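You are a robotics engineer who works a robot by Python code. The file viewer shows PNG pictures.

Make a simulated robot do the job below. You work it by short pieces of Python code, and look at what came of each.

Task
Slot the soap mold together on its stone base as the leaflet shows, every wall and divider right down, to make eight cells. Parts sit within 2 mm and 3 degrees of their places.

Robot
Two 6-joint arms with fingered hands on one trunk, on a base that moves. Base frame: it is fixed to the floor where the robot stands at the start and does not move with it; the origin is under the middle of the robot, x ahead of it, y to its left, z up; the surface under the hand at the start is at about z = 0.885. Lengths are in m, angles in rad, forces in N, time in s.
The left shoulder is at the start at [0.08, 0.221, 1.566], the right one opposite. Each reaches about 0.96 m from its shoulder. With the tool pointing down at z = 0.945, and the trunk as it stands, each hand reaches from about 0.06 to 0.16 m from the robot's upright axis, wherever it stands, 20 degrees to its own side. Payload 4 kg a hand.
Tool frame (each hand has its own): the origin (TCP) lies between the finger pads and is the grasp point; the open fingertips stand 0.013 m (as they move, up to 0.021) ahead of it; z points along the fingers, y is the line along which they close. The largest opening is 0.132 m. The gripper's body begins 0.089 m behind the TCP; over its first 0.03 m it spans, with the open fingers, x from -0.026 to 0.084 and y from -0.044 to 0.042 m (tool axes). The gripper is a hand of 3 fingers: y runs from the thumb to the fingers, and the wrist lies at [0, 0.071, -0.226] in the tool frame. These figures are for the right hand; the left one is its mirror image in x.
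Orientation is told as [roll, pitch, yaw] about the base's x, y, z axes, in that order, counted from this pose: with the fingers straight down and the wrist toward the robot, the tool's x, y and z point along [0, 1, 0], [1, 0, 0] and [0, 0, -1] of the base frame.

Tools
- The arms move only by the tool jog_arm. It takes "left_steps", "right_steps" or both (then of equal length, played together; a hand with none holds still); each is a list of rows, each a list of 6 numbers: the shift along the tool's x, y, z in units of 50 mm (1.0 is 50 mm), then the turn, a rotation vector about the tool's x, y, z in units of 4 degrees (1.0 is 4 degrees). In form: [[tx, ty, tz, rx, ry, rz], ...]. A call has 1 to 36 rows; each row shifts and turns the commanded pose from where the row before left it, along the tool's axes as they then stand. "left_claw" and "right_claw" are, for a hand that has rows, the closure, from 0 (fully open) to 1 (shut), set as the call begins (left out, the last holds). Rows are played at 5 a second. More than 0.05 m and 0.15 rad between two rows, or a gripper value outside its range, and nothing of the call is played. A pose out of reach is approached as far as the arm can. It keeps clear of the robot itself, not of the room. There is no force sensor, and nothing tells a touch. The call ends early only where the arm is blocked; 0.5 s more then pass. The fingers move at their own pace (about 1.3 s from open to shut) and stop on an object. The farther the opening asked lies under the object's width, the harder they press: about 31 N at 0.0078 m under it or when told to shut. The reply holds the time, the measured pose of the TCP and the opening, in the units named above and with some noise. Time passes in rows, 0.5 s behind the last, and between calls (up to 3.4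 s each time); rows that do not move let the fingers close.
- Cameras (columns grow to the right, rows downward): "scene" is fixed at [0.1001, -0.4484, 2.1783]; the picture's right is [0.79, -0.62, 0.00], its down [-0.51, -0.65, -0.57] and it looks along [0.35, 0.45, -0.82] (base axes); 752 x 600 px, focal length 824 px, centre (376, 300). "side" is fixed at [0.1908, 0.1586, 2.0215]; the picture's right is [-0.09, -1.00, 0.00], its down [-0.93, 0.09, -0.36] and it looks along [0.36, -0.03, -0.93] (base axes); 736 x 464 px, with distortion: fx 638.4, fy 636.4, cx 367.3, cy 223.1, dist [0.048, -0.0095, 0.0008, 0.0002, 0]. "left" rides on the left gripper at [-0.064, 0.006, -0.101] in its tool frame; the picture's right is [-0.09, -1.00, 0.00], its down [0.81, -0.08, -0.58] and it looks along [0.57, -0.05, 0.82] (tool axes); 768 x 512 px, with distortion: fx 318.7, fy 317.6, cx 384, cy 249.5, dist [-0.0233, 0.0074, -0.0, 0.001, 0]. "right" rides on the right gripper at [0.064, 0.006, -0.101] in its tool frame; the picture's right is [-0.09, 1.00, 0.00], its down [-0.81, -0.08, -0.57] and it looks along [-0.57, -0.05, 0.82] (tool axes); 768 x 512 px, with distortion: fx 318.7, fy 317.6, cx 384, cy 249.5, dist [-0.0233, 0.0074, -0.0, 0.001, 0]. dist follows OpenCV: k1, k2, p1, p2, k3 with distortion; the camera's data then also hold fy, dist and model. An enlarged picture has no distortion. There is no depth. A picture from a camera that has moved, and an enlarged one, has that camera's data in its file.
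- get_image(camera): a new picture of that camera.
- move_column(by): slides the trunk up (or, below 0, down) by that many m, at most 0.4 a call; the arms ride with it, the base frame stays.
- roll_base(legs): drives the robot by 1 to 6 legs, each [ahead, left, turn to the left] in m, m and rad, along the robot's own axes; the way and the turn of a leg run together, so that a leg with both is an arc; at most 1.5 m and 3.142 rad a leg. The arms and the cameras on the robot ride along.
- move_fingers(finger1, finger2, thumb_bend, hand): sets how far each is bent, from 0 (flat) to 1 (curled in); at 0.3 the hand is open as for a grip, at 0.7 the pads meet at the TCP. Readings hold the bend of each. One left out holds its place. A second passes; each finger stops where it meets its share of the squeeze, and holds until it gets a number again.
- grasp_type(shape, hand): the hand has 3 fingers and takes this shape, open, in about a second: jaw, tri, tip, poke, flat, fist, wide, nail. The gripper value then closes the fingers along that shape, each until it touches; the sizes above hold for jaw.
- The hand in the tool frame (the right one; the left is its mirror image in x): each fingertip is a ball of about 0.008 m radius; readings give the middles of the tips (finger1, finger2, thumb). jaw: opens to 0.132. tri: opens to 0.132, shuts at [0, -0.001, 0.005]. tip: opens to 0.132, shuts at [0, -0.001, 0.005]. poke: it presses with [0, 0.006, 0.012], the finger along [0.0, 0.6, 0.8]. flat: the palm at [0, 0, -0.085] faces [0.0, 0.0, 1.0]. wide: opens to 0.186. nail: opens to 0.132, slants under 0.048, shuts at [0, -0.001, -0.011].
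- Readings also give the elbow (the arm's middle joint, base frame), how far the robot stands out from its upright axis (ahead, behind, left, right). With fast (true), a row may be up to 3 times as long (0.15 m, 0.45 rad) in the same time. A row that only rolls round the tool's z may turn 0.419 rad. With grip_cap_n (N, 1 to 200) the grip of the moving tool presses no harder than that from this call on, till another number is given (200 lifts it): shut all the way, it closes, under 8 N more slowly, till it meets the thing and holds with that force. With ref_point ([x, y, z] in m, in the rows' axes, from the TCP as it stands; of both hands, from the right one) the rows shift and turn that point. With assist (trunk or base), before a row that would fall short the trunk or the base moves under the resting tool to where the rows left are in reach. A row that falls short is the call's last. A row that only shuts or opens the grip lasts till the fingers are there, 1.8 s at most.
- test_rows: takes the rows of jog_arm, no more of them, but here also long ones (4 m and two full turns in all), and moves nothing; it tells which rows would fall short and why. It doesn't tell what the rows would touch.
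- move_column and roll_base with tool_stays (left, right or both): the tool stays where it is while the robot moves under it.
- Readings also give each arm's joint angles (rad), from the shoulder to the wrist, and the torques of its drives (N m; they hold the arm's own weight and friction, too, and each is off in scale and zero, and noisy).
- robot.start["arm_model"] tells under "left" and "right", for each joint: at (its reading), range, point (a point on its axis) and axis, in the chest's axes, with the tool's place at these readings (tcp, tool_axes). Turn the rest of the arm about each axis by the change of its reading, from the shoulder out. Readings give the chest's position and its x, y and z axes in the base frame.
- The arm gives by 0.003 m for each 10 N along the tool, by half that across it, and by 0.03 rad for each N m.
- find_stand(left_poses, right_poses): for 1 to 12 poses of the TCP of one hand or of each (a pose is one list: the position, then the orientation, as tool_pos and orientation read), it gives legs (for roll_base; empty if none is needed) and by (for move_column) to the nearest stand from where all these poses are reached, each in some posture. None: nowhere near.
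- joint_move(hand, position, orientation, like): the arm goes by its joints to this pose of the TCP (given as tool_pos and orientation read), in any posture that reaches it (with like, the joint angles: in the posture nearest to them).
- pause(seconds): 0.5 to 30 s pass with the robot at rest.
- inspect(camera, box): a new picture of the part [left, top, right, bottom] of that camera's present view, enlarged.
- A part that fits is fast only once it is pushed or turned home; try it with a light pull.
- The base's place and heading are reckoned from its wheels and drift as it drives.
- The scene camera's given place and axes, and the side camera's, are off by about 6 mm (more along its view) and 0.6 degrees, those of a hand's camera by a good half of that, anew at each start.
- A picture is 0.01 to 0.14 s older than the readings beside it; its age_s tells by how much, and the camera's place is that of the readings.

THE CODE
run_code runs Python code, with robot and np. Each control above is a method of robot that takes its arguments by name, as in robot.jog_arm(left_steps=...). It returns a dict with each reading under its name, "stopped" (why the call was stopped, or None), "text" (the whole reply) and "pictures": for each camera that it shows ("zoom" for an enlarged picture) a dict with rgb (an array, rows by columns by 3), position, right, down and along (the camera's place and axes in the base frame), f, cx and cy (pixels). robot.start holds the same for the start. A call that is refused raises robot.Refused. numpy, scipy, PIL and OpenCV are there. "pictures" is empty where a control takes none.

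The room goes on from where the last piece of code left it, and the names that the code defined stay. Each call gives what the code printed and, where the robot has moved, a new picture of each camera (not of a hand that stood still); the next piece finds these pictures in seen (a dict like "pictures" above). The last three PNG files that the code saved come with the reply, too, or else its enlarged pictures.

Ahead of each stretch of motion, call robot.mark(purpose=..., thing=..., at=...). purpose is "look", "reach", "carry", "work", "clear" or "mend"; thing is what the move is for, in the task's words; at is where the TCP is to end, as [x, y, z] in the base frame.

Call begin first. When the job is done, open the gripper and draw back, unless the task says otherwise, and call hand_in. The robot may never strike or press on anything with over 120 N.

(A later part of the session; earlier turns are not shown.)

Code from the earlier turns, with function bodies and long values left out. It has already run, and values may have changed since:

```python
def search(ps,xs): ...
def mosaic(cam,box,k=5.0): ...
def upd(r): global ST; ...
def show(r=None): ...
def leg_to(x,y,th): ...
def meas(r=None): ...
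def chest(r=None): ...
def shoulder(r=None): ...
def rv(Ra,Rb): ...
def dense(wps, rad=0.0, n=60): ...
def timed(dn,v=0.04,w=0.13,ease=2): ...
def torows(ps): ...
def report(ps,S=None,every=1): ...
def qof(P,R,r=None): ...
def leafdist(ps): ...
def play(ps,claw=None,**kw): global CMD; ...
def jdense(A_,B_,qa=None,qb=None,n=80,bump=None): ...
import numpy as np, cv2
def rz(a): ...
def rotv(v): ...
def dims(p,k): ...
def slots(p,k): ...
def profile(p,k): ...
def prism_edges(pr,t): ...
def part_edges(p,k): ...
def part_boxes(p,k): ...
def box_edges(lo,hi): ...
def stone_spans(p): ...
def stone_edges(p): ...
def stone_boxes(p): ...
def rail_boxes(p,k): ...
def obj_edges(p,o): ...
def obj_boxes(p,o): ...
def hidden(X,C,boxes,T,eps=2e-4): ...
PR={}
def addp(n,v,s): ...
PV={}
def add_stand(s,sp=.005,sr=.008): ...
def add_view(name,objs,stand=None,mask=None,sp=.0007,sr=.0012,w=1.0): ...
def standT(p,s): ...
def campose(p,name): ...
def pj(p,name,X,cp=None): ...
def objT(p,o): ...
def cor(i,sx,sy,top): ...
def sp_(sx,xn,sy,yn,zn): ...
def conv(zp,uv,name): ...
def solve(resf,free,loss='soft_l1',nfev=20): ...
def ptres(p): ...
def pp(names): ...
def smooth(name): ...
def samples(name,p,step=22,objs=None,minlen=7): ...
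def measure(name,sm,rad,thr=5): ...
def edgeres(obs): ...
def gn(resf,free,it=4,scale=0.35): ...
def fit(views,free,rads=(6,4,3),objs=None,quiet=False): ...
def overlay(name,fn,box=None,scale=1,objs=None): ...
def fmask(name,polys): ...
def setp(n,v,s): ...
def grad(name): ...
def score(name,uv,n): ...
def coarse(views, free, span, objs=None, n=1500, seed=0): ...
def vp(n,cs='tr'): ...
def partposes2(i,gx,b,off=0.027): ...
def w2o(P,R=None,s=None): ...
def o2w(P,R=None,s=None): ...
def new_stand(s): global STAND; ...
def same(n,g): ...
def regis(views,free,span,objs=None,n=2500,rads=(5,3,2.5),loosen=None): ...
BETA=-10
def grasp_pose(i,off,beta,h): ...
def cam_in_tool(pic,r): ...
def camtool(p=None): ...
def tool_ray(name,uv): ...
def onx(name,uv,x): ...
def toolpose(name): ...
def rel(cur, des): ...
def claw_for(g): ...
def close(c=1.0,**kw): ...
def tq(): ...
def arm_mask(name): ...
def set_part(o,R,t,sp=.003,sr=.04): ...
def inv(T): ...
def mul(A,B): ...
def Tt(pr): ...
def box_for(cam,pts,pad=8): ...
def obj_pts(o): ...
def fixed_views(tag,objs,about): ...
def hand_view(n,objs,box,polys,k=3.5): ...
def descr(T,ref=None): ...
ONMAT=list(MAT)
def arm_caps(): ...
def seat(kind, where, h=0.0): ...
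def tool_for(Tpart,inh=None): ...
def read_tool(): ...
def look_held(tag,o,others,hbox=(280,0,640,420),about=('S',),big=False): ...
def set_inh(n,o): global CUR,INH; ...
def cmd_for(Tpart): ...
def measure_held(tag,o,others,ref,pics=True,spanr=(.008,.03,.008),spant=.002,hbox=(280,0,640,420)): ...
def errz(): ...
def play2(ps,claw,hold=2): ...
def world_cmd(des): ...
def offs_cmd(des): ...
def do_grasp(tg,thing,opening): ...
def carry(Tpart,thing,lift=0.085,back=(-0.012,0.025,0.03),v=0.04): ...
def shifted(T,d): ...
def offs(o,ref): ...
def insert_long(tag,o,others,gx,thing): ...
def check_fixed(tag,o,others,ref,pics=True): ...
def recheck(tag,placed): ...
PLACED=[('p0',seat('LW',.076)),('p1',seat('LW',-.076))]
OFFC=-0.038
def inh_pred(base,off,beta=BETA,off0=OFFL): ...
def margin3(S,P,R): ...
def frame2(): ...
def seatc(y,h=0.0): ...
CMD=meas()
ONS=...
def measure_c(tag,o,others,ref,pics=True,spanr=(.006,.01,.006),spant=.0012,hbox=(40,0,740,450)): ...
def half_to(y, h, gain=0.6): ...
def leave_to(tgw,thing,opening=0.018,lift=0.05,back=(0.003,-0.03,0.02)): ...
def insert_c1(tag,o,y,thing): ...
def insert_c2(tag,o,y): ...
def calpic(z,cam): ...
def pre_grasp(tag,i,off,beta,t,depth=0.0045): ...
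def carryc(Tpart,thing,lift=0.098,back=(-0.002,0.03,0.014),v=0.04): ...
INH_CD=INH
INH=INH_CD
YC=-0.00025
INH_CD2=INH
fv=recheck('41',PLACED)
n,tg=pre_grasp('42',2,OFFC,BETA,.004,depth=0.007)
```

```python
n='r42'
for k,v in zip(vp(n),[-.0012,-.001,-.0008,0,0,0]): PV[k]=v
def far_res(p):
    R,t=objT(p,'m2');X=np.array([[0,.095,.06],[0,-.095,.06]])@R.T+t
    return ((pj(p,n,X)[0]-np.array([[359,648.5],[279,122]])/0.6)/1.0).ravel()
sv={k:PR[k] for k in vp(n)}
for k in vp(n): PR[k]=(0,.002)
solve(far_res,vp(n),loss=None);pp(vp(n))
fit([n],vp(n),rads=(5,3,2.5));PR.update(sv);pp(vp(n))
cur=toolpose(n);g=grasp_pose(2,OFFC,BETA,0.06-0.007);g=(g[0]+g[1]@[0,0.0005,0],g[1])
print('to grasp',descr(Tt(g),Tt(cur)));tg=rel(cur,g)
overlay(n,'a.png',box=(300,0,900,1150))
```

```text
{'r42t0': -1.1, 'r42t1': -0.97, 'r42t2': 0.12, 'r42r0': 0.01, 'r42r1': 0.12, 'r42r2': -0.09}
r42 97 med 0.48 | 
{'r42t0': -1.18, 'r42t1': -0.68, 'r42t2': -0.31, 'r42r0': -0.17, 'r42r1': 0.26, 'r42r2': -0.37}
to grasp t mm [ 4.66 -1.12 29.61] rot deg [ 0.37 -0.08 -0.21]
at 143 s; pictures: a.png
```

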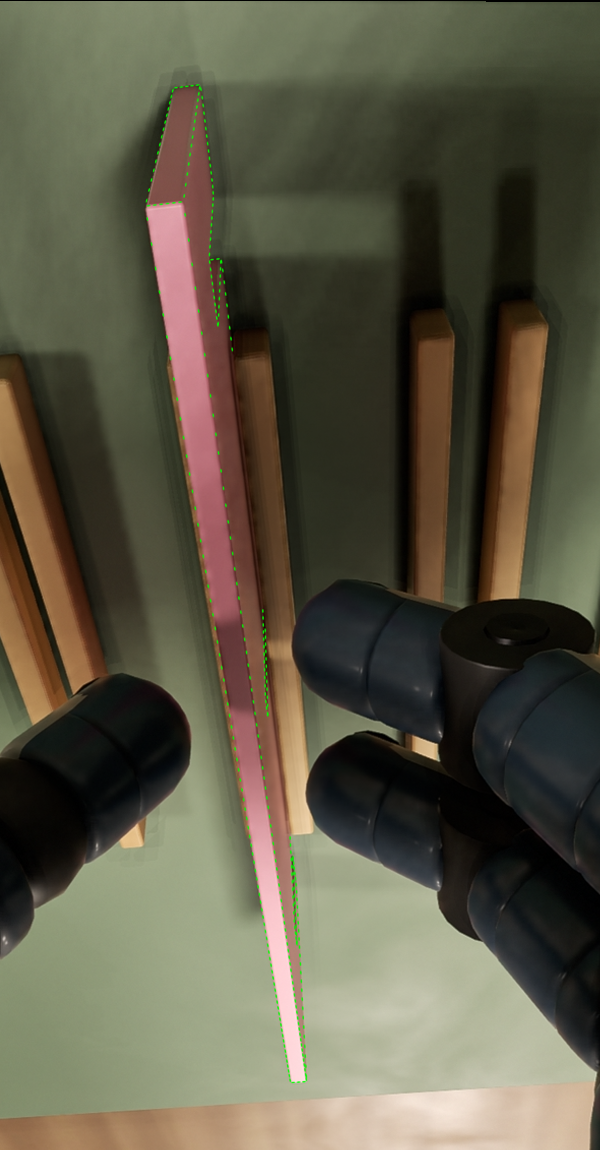

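```python
do_grasp(tg,'last cross divider',0.015)
INH=INH_CD2;ONMAT.remove('m2');YC=0.054-0.0002
carryc(seatc(YC,0.070),'last cross divider',back=(-0.008,0.025,0.016))
n,fv=measure_c('43','p2',ONS,seatc(YC),spanr=(.02,.03,.012),spant=.003)
```

```text
t 144.4 pos [0.5348 0.2548 0.9464] err mm [-1.5  1.2 -0.6] rot err deg [ 0.07  0.46 -0.34] gap 0.0143 chest z 1.5647
[[0.013, 0.0151, 0.0052], [-0.012, 0.0153, 0.0052], [0.0002, -0.0168, 0.0039]] [ 0.66  5.27  0.76  7.94 -0.15  0.35 -0.07]
t 145.6 pos [0.5346 0.2546 0.9459] gap 0.0009 [[0.012, 0.0079, 0.005], [-0.0124, 0.008, 0.0052], [-0.0005, -0.0071, 0.0032]]
[ 0.96  6.61  0.64  8.56 -0.16  0.37 -0.15]
0 [0.536 0.254 0.947] az 0.90 q4 1.71 q5 -0.51 q6 -1.09 q7 -2.05 D 0.529 E [ 0.25 -0.05  1.19]
4 [0.543 0.24  1.041] az 0.87 q4 1.97 q5 -0.47 q6 -1.35 q7 -2.16 D 0.459 E [ 0.25 -0.05  1.19]
8 [0.6   0.121 1.042] az 0.58 q4 2.03 q5 -0.53 q6 -1.45 q7 -1.98 D 0.444 E [ 0.24 -0.06  1.19]
12 [0.657 0.003 1.04 ] az 0.26 q4 1.95 q5 -0.57 q6 -1.55 q7 -1.83 D 0.465 E [ 0.27 -0.06  1.19]
16 [ 0.711 -0.111  1.036] az -0.01 q4 1.75 q5 -0.60 q6 -1.65 q7 -1.66 D 0.517 E [ 0.33 -0.06  1.2 ]
18 [ 0.72  -0.136  1.022] az -0.07 q4 1.69 q5 -0.58 q6 -1.59 q7 -1.67 D 0.534 E [ 0.34 -0.07  1.2 ]
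clear of the leaflet stand 0.119
t 149.9 pos [ 0.7198 -0.1378  1.0217] err mm [ 0.3 -1.4 -0.3] rot err deg [0.09 0.05 0.18] gap 0.0016 chest z 1.5633
[[0.0123, 0.0072, 0.0045], [-0.0124, 0.008, 0.0052], [-0.0005, -0.0071, 0.0032]] [ 0.98 10.64  0.78  7.98 -0.25  0.23 -0.17] [0.859, 0.136, 0.0, 1.693, -0.574, -1.581, -1.686]
coarse [-1.4 -1.  -0.5  0.5 -0.3  1.9] score 1.86 -> 3.36 1041
r43 666 med 0.36 | 
coarse [ 0.4 -0.  -0.9  6.6  5.9  6.3] score 2.35 -> 3.62 178
coarse [ 0.2 -0.4 -0.1 -6.  -1.7 -1. ] score 3.63 -> 3.69 176
r43 72 med 0.22 | sc43 46 med 0.40 | 
POSE t mm [ 1.11 -1.58 67.43] rot deg [-0.48  0.24  0.56] sd [0.31, 0.17, 0.45, 2.92, 3.21, 0.84]
{'r43t0': -1.3, 'r43t1': -0.93, 'r43t2': -0.53, 'r43r0': 0.87, 'r43r1': 0.0, 'r43r2': 0.97}
in-hand change t mm [ 0.43  0.35 -0.68] rot deg [-0.39  0.08  0.3 ]
at 150 s; pictures: scene, right, side, a.png, b.png, c.png
```

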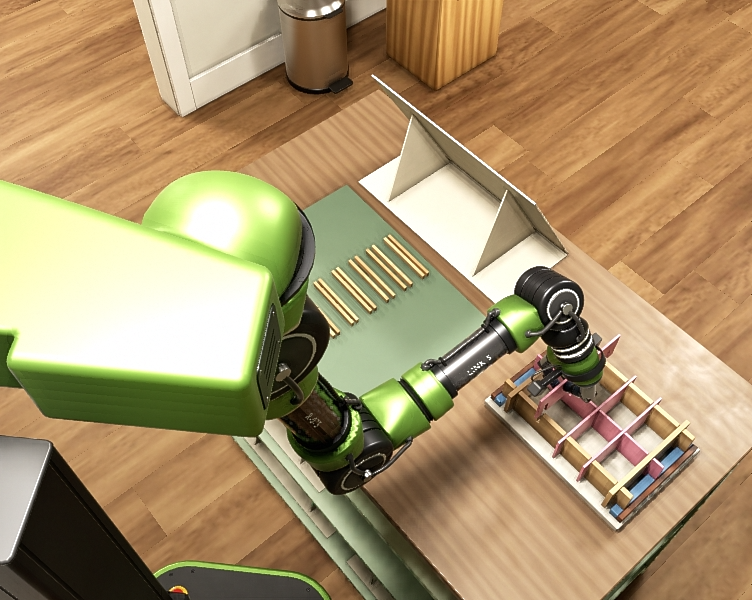

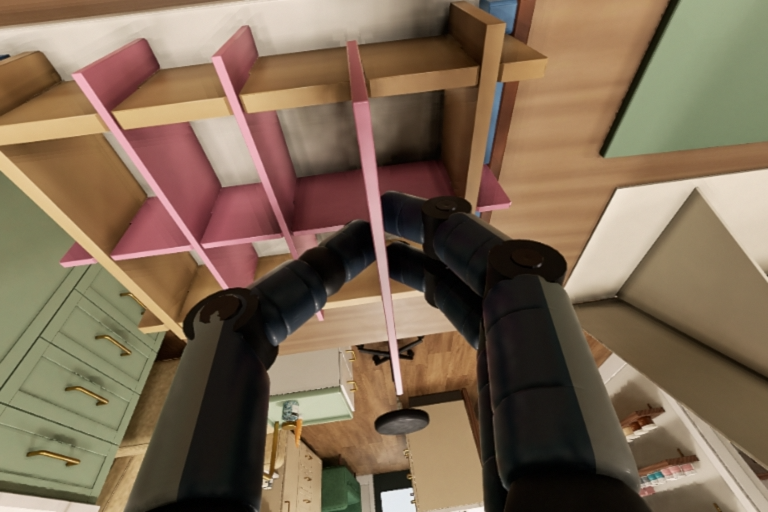

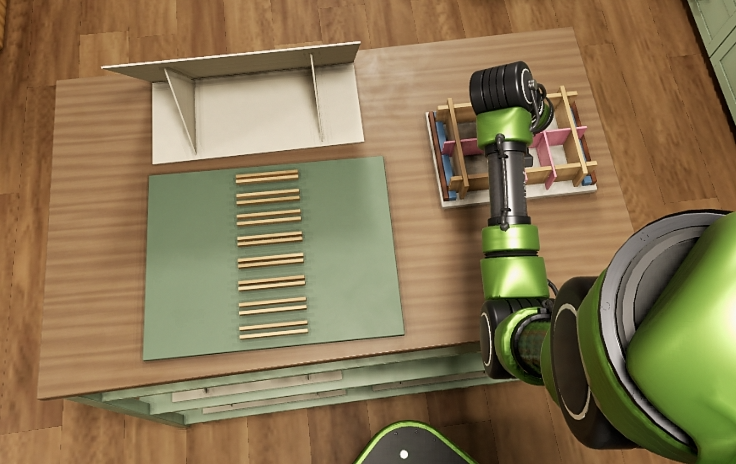

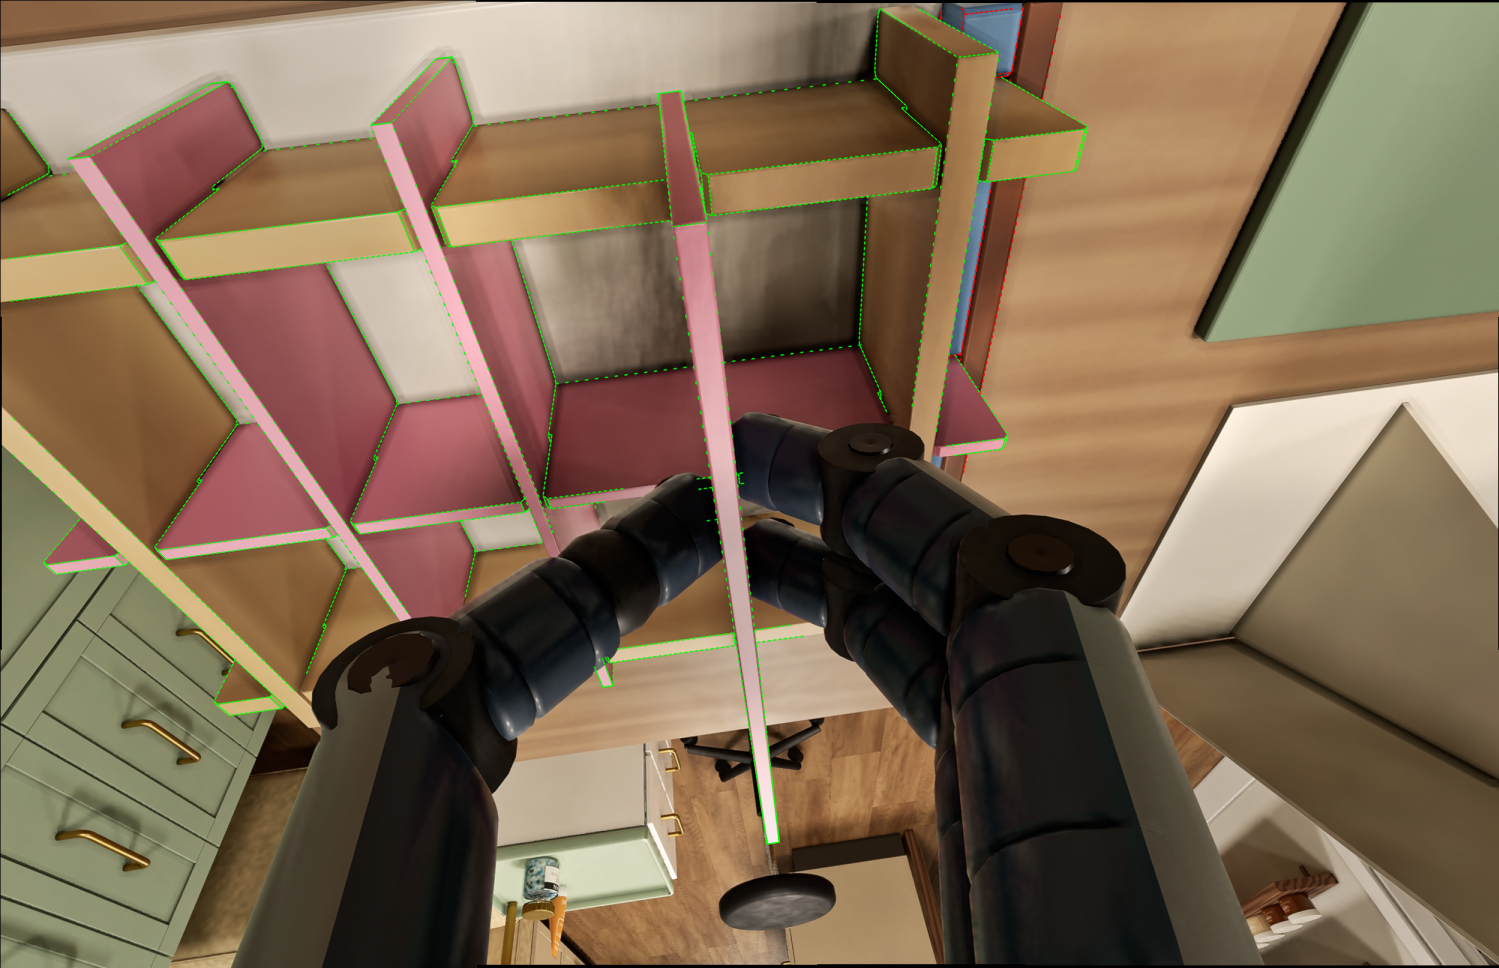

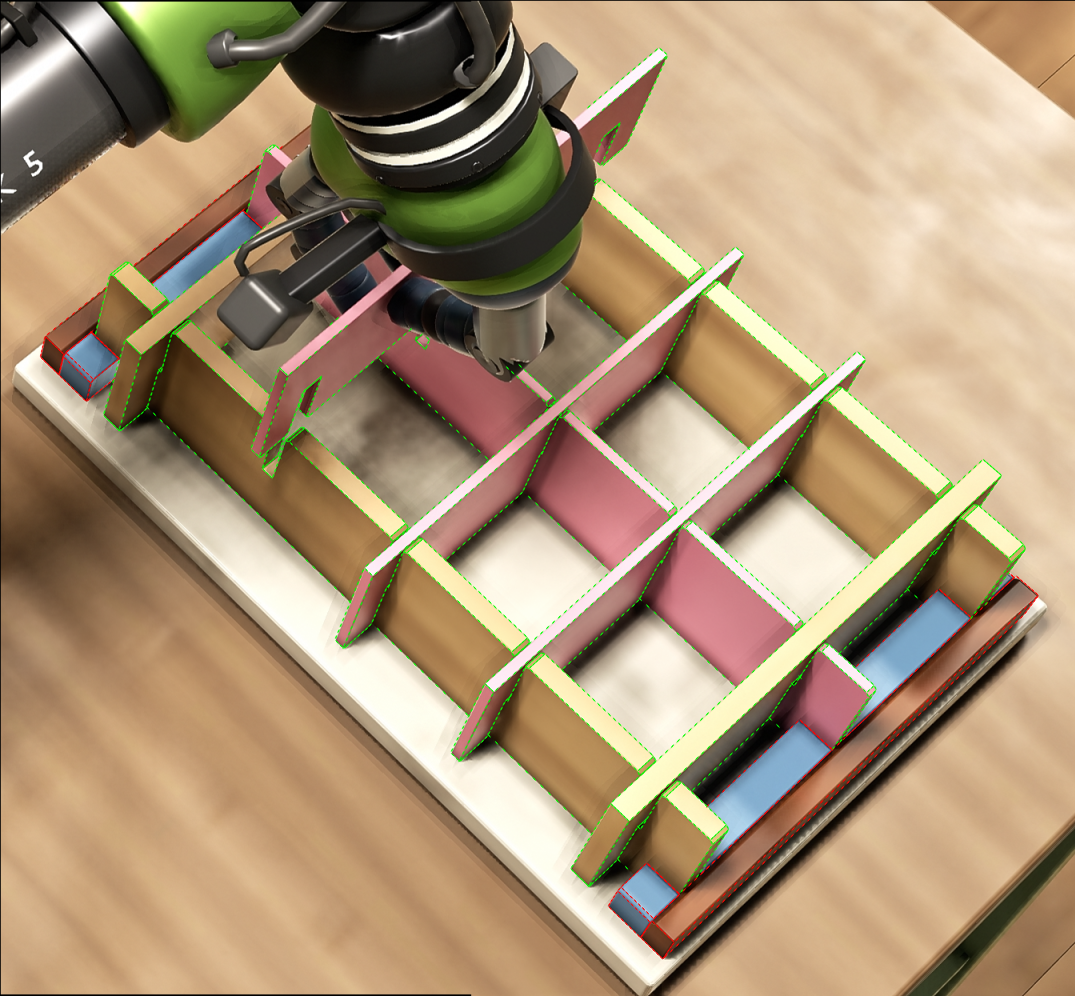

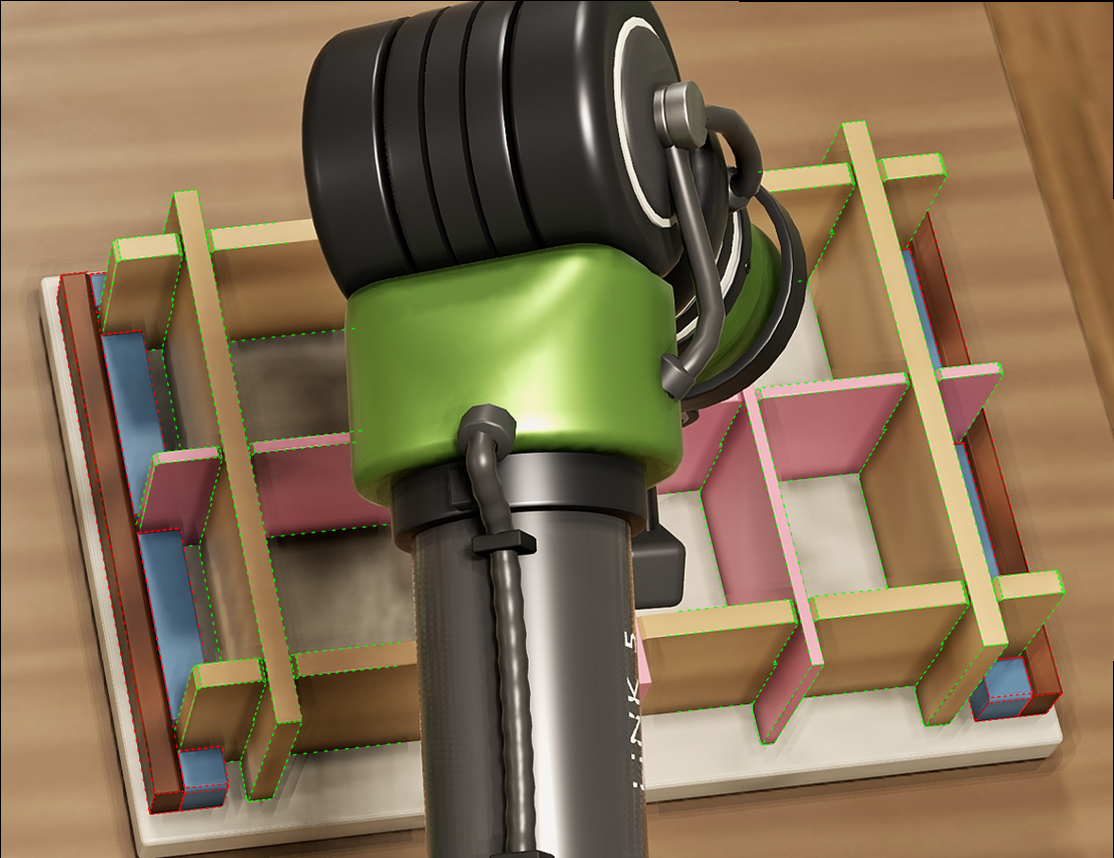

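```python
if insert_c1('44','p2',YC,'last cross divider'):
    _=insert_c2('45','p2',YC)
```

```text
t 151.2 pos [ 0.7211 -0.1334  1.0065] err mm [ 0.4  1.3 -1.8] rot err deg [-0.12  0.24  0.02] gap 0.0016 chest z 1.5633
[ 0.73  9.7   0.44  8.   -0.16  0.26 -0.05]
t 152.3 pos [ 0.7201 -0.134   0.9875] err mm [-0.6  0.8 -1.3] rot err deg [-0.12  0.24  0.02] gap 0.0015 chest z 1.5633
[ 0.9  10.33  0.68  8.   -0.18  0.2  -0.04]
coarse [-1.2 -0.6 -1.1  0.7 -0.5  1.4] score 1.63 -> 3.44 1030
r44 674 med 0.44 | 
coarse [ 0.   0.1 -0.1 -0.   0.2  1.9] score 3.61 -> 3.68 170
coarse [ 0.2 -0.1 -0.2 -1.6 -2.9 -0.3] score 3.68 -> 3.69 171
r44 73 med 0.31 | sc44 40 med 0.29 | 
POSE t mm [-0.39 -0.46 34.65] rot deg [-0.12 -0.21 -0.04] sd [0.33, 0.18, 0.48, 3.08, 3.59, 0.86]
{'r44t0': -1.08, 'r44t1': -0.51, 'r44t2': -0.98, 'r44r0': 0.91, 'r44r1': 0.46, 'r44r2': 0.87}
in-hand change t mm [ 0.05  0.06 -0.11] rot deg [ 0.02 -0.02  0.03]
t 153.5 pos [ 0.7212 -0.1348  0.9757] err mm [ 0.1  0.6 -1.4] rot err deg [-0.25  0.31 -0.  ] gap 0.0015 chest z 1.5633
[ 0.01 10.62  0.56  8.21 -0.23  0.28 -0.06]
t 154.9 pos [ 0.7204 -0.1367  0.9536] err mm [-0.7 -1.3  1. ] rot err deg [-0.31  0.19 -0.01] gap 0.0012 chest z 1.5649
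[ 0.76  8.69  0.62  6.41  0.07  0.1  -0.19]
coarse [-0.6 -0.9 -0.7  3.1 -2.4  0.7] score 1.84 -> 3.37 1038
r45 657 med 0.48 | 
coarse [-0.4 -0.3  0.2 -3.4  5.6 -1.6] score 3.51 -> 3.58 155
coarse [-0.1 -0.   0.4 -0.2 -1.6  0.2] score 3.53 -> 3.57 155
r45 73 med 0.22 | sc45 28 med 0.35 | 
POSE t mm [ 0.33 -0.6   0.63] rot deg [-0.27 -0.28 -0.1 ] sd [0.39, 0.21, 0.49, 3.54, 3.86, 1.0]
{'r45t0': -0.42, 'r45t1': -0.6, 'r45t2': -0.62, 'r45r0': 1.69, 'r45r1': -0.66, 'r45r2': 0.16}
in-hand change t mm [ 0.22 -0.37  0.38] rot deg [-0.27 -0.03 -0.06]
at 155 s; pictures: scene, right, side, a.png, b.png, c.png
```

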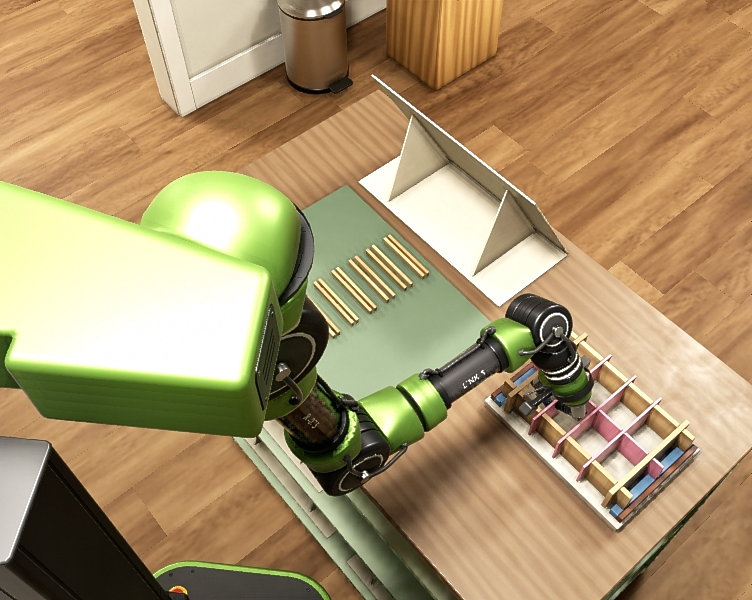

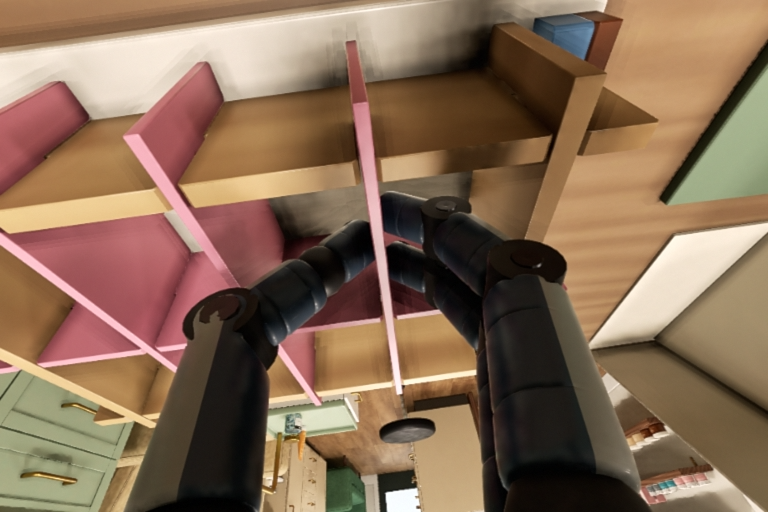

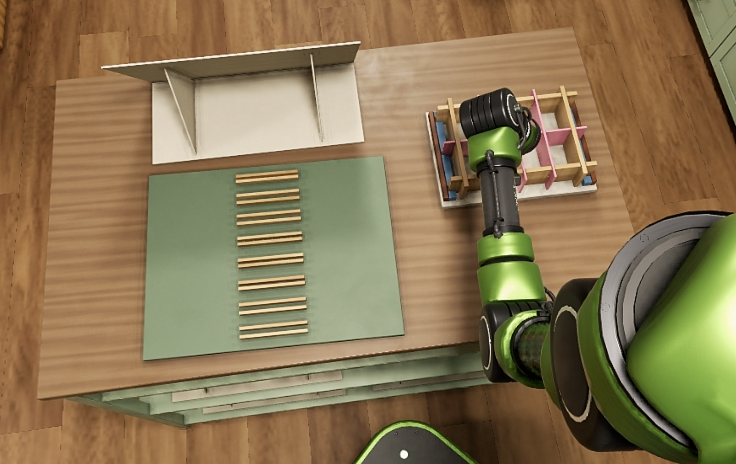

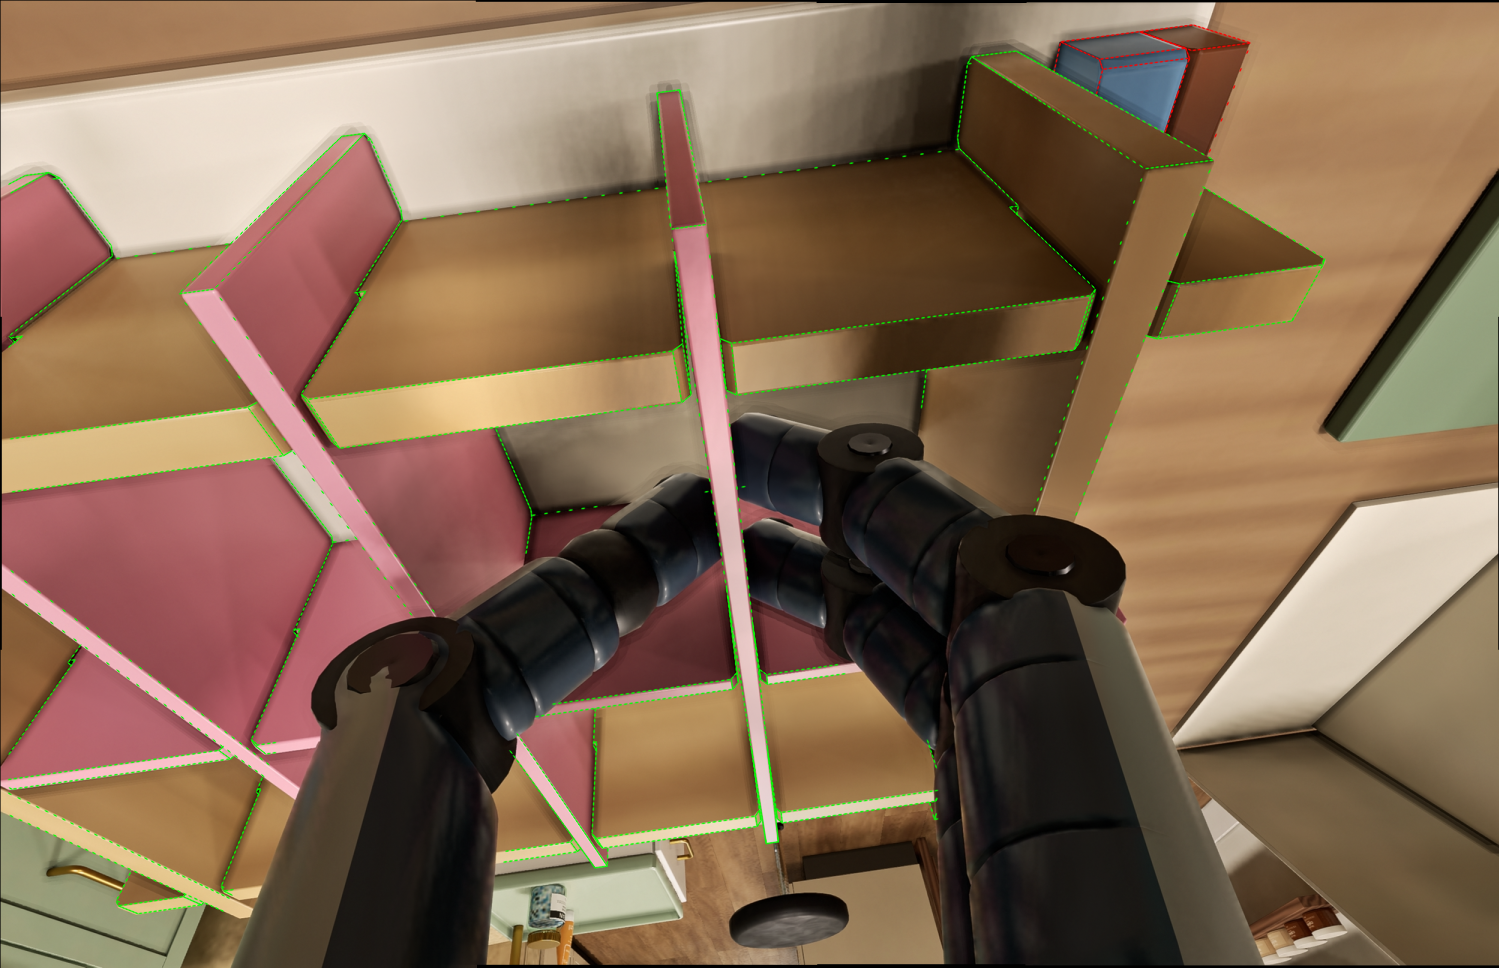

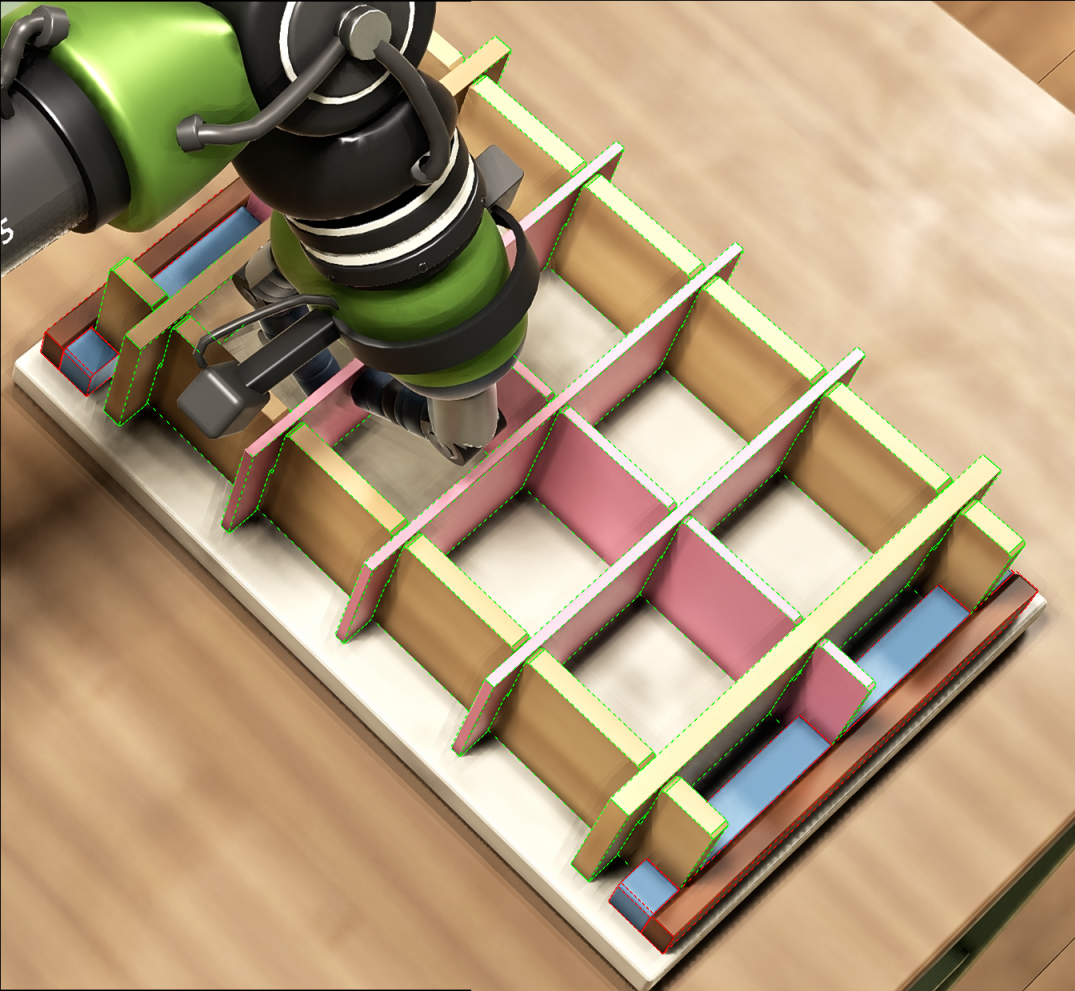

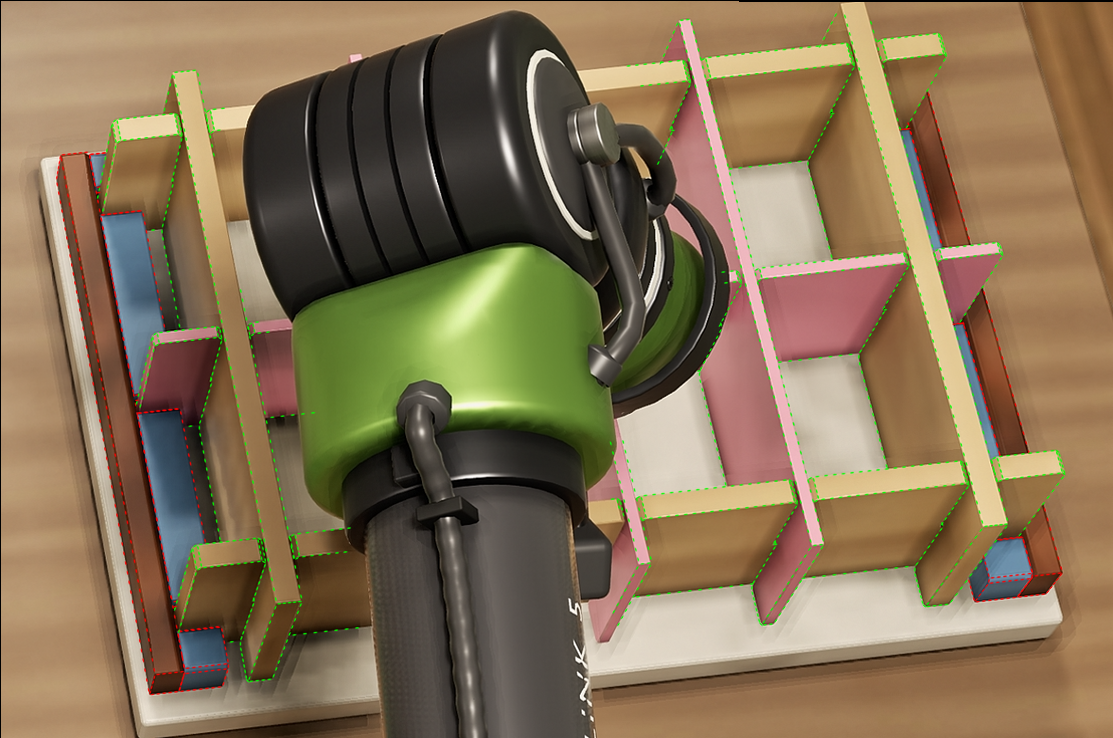

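```python
print(CMD)
for d in ([-0.08,0.17,0.13],[-0.12,0.15,0.11],[-0.14,0.18,0.11]):
    ps=timed(dense([CMD,(CMD[0]+[0,0,0.06],CMD[1]),(CMD[0]+d,CMD[1])],rad=0.03),v=0.04,ease=3)
    print(d,len(ps));report(ps)
```

```text
(array([ 0.7211, -0.1354,  0.9526]), array([[-0.9807, -0.0177,  0.1945],
       [ 0.0013,  0.9953,  0.0968],
       [-0.1953,  0.0952, -0.9761]]))
[-0.08, 0.17, 0.13] 11
0 [ 0.721 -0.135  0.953] az -0.06 q4 1.50 q5 -0.60 q6 -1.42 q7 -1.54 D 0.577 E [ 0.33 -0.07  1.2 ]
1 [ 0.721 -0.135  0.962] az -0.06 q4 1.53 q5 -0.59 q6 -1.44 q7 -1.56 D 0.571 E [ 0.33 -0.07  1.2 ]
2 [ 0.721 -0.135  0.98 ] az -0.06 q4 1.58 q5 -0.59 q6 -1.49 q7 -1.58 D 0.560 E [ 0.33 -0.07  1.2 ]
3 [ 0.719 -0.13   1.006] az -0.05 q4 1.66 q5 -0.59 q6 -1.56 q7 -1.62 D 0.541 E [ 0.33 -0.06  1.2 ]
4 [ 0.706 -0.104  1.026] az 0.01 q4 1.75 q5 -0.61 q6 -1.65 q7 -1.60 D 0.519 E [ 0.32 -0.06  1.2 ]
5 [ 0.692 -0.073  1.038] az 0.09 q4 1.82 q5 -0.62 q6 -1.72 q7 -1.57 D 0.501 E [ 0.31 -0.05  1.19]
6 [ 0.677 -0.042  1.051] az 0.17 q4 1.88 q5 -0.64 q6 -1.80 q7 -1.53 D 0.485 E [ 0.3  -0.05  1.19]
7 [ 0.663 -0.011  1.064] az 0.26 q4 1.93 q5 -0.67 q6 -1.88 q7 -1.49 D 0.471 E [ 0.3  -0.05  1.19]
8 [0.652 0.012 1.073] az 0.32 q4 1.96 q5 -0.68 q6 -1.94 q7 -1.46 D 0.463 E [ 0.3  -0.04  1.19]
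9 [0.645 0.027 1.079] az 0.37 q4 1.98 q5 -0.69 q6 -1.98 q7 -1.44 D 0.458 E [ 0.3  -0.04  1.19]
10 [0.641 0.035 1.083] az 0.39 q4 1.99 q5 -0.70 q6 -2.00 q7 -1.43 D 0.456 E [ 0.3  -0.04  1.19]
[-0.12, 0.15, 0.11] 11
0 [ 0.721 -0.135  0.953] az -0.06 q4 1.50 q5 -0.60 q6 -1.42 q7 -1.54 D 0.577 E [ 0.33 -0.07  1.2 ]
1 [ 0.721 -0.135  0.962] az -0.06 q4 1.53 q5 -0.59 q6 -1.44 q7 -1.56 D 0.571 E [ 0.33 -0.07  1.2 ]
2 [ 0.721 -0.135  0.979] az -0.06 q4 1.58 q5 -0.59 q6 -1.49 q7 -1.58 D 0.560 E [ 0.33 -0.07  1.2 ]
3 [ 0.717 -0.131  1.005] az -0.05 q4 1.66 q5 -0.59 q6 -1.56 q7 -1.62 D 0.540 E [ 0.33 -0.06  1.2 ]
4 [ 0.698 -0.107  1.022] az 0.01 q4 1.77 q5 -0.60 q6 -1.64 q7 -1.61 D 0.515 E [ 0.31 -0.06  1.19]
5 [ 0.677 -0.08   1.031] az 0.08 q4 1.85 q5 -0.62 q6 -1.70 q7 -1.57 D 0.493 E [ 0.3  -0.06  1.19]
6 [ 0.655 -0.053  1.04 ] az 0.15 q4 1.92 q5 -0.64 q6 -1.77 q7 -1.53 D 0.473 E [ 0.28 -0.06  1.19]
7 [ 0.634 -0.026  1.049] az 0.24 q4 1.99 q5 -0.66 q6 -1.84 q7 -1.48 D 0.455 E [ 0.27 -0.06  1.19]
8 [ 0.617 -0.006  1.056] az 0.31 q4 2.03 q5 -0.67 q6 -1.90 q7 -1.44 D 0.443 E [ 0.26 -0.06  1.19]
9 [0.607 0.008 1.06 ] az 0.36 q4 2.06 q5 -0.68 q6 -1.94 q7 -1.42 D 0.436 E [ 0.25 -0.06  1.19]
10 [0.601 0.015 1.063] az 0.38 q4 2.07 q5 -0.68 q6 -1.96 q7 -1.40 D 0.432 E [ 0.25 -0.06  1.19]
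[-0.14, 0.18, 0.11] 12
0 [ 0.721 -0.135  0.953] az -0.06 q4 1.50 q5 -0.60 q6 -1.42 q7 -1.54 D 0.577 E [ 0.33 -0.07  1.2 ]
1 [ 0.721 -0.135  0.962] az -0.06 q4 1.52 q5 -0.59 q6 -1.44 q7 -1.56 D 0.571 E [ 0.33 -0.07  1.2 ]
2 [ 0.721 -0.135  0.979] az -0.06 q4 1.58 q5 -0.59 q6 -1.49 q7 -1.58 D 0.560 E [ 0.33 -0.07  1.2 ]
3 [ 0.717 -0.131  1.005] az -0.05 q4 1.66 q5 -0.59 q6 -1.56 q7 -1.62 D 0.541 E [ 0.33 -0.06  1.2 ]
4 [ 0.699 -0.106  1.021] az 0.01 q4 1.76 q5 -0.60 q6 -1.63 q7 -1.60 D 0.516 E [ 0.31 -0.06  1.19]
5 [ 0.677 -0.079  1.028] az 0.08 q4 1.84 q5 -0.62 q6 -1.70 q7 -1.56 D 0.495 E [ 0.29 -0.06  1.19]
6 [ 0.656 -0.051  1.036] az 0.16 q4 1.91 q5 -0.64 q6 -1.76 q7 -1.52 D 0.476 E [ 0.28 -0.06  1.19]
7 [ 0.634 -0.024  1.044] az 0.24 q4 1.97 q5 -0.65 q6 -1.83 q7 -1.47 D 0.460 E [ 0.27 -0.06  1.19]
8 [0.613 0.003 1.051] az 0.34 q4 2.02 q5 -0.67 q6 -1.91 q7 -1.41 D 0.445 E [ 0.25 -0.06  1.19]
9 [0.597 0.024 1.057] az 0.41 q4 2.06 q5 -0.68 q6 -1.96 q7 -1.37 D 0.436 E [ 0.25 -0.06  1.19]
10 [0.586 0.038 1.061] az 0.46 q4 2.08 q5 -0.69 q6 -2.00 q7 -1.33 D 0.430 E [ 0.25 -0.06  1.19]
11 [0.581 0.045 1.063] az 0.49 q4 2.08 q5 -0.69 q6 -2.02 q7 -1.32 D 0.428 E [ 0.25 -0.06  1.19]
at 155 s; pictures: none, as the robot has not moved
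```

```python
P0,R0c=CMD
end=P0+[-0.12,0.15,0.11]
robot.mark(purpose='clear',thing='last cross divider',at=end.tolist())
r=play2(timed(dense([CMD,(P0+[0,0,0.062],R0c)]),v=0.025,ease=2),claw_for(0.015))
print(r['stopped'])
ps=timed(dense([CMD,(P0+[-0.03,0.04,0.092],R0c),(end,R0c)],rad=0.03),v=0.035,ease=2)
r=play(ps,claw=0.0)
print(r['stopped'])
set_part('p2',*seatc(0.054),sp=.001,sr=.01);PLACED.append(('p2',seatc(0.054)));ONS.append('p2')
fv=recheck('46',PLACED)
overlay(fv[0],'b.png');overlay(fv[1],'c.png')
```

```text
t 157.6 pos [ 0.7198 -0.1348  1.0132] err mm [-1.3  0.6 -1.4] rot err deg [-0.25  0.19 -0.01] gap 0.0156 chest z 1.5646
None
t 159.7 pos [0.5984 0.0132 1.0617] err mm [-2.7 -1.4 -0.9] rot err deg [-0.36  0.13  0.04] gap 0.1318 chest z 1.5639
None
p0 t mm [ 0.08 -0.3  -0.55] rot deg [ 0.08 -0.27 -0.02]
p1 t mm [ 0.14 -0.2  -0.48] rot deg [ 0.08 -0.23 -0.01]
p3 t mm [ 0.1  -0.25 -0.49] rot deg [ 0.08 -0.26 -0.02]
p5 t mm [-0.06 -0.17 -0.07] rot deg [ 0.   -0.   -0.06]
p6 t mm [-0.26  0.23 -0.02] rot deg [-0.04  0.48 -0.05]
p7 t mm [ 0.48 -0.12 -0.01] rot deg [ 0.    0.   -0.03]
p4 t mm [0.65 0.02 0.03] rot deg [-0.03 -0.25  0.01]
p2 t mm [ 0.43 -0.11 -0.08] rot deg [-0.   -0.02 -0.11]
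at 160 s; pictures: scene, right, side, b.png, c.png
```

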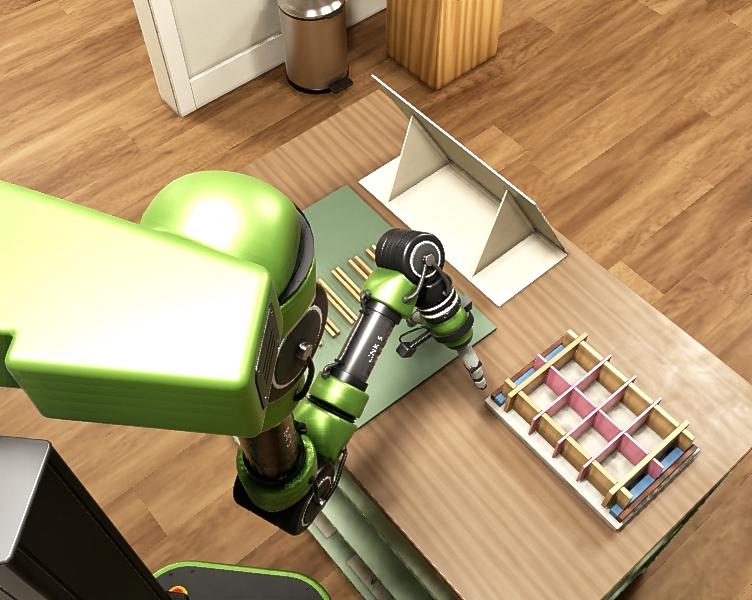

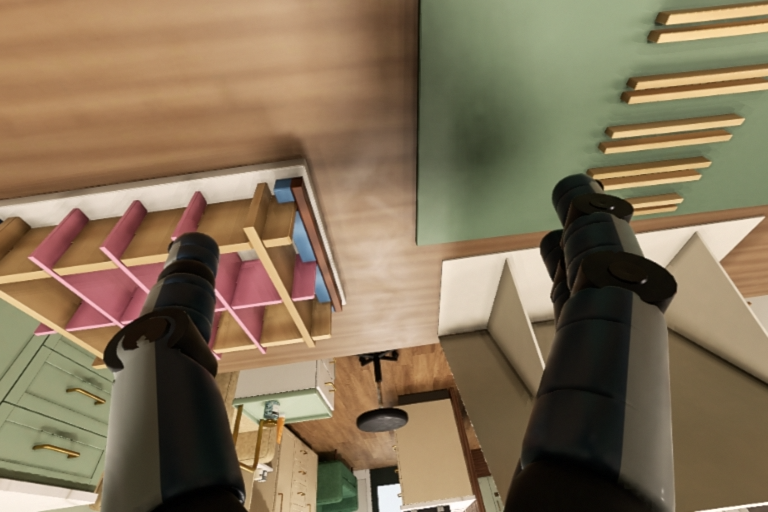

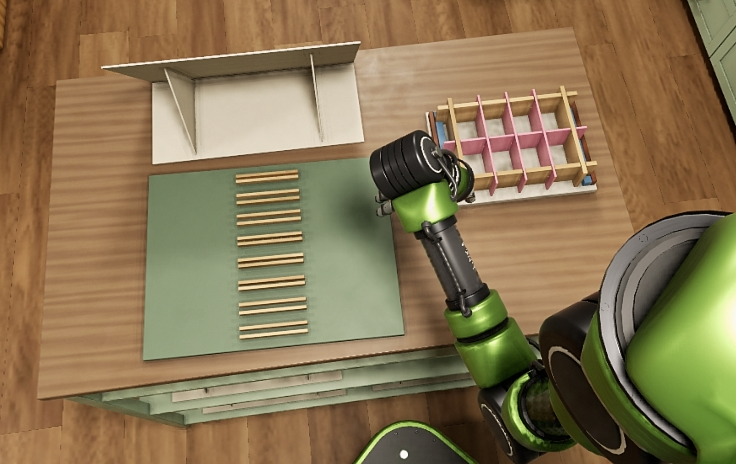

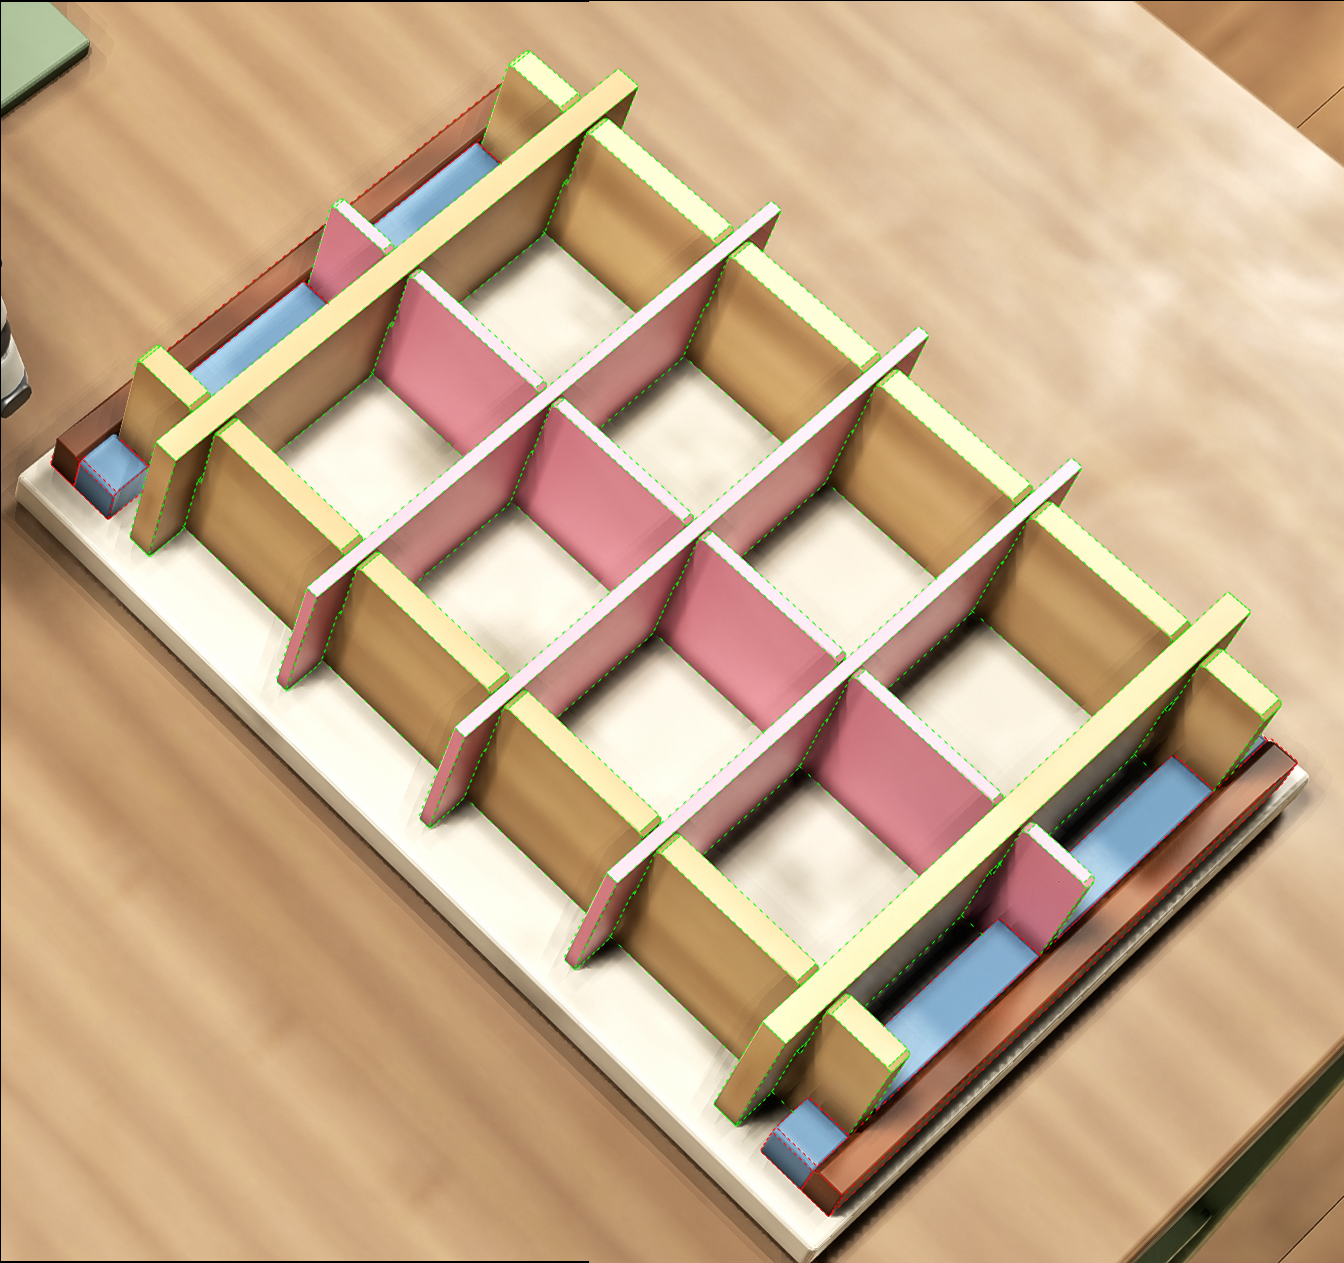

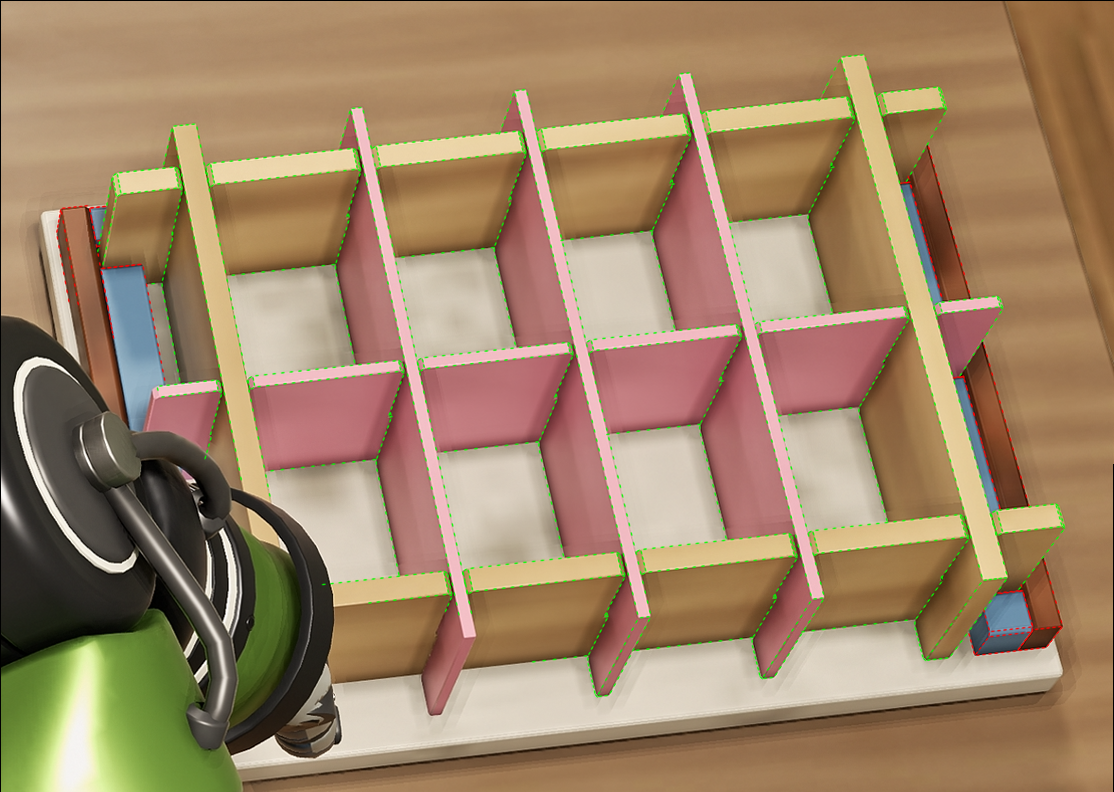

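```python
z=robot.inspect(camera='scene',box=[470,315,715,540])
print(z['text'][:300])
```

```text
2.67 times; it has an f, cx and cy of its own
at 160 s; pictures: 1040_zoom.png
```

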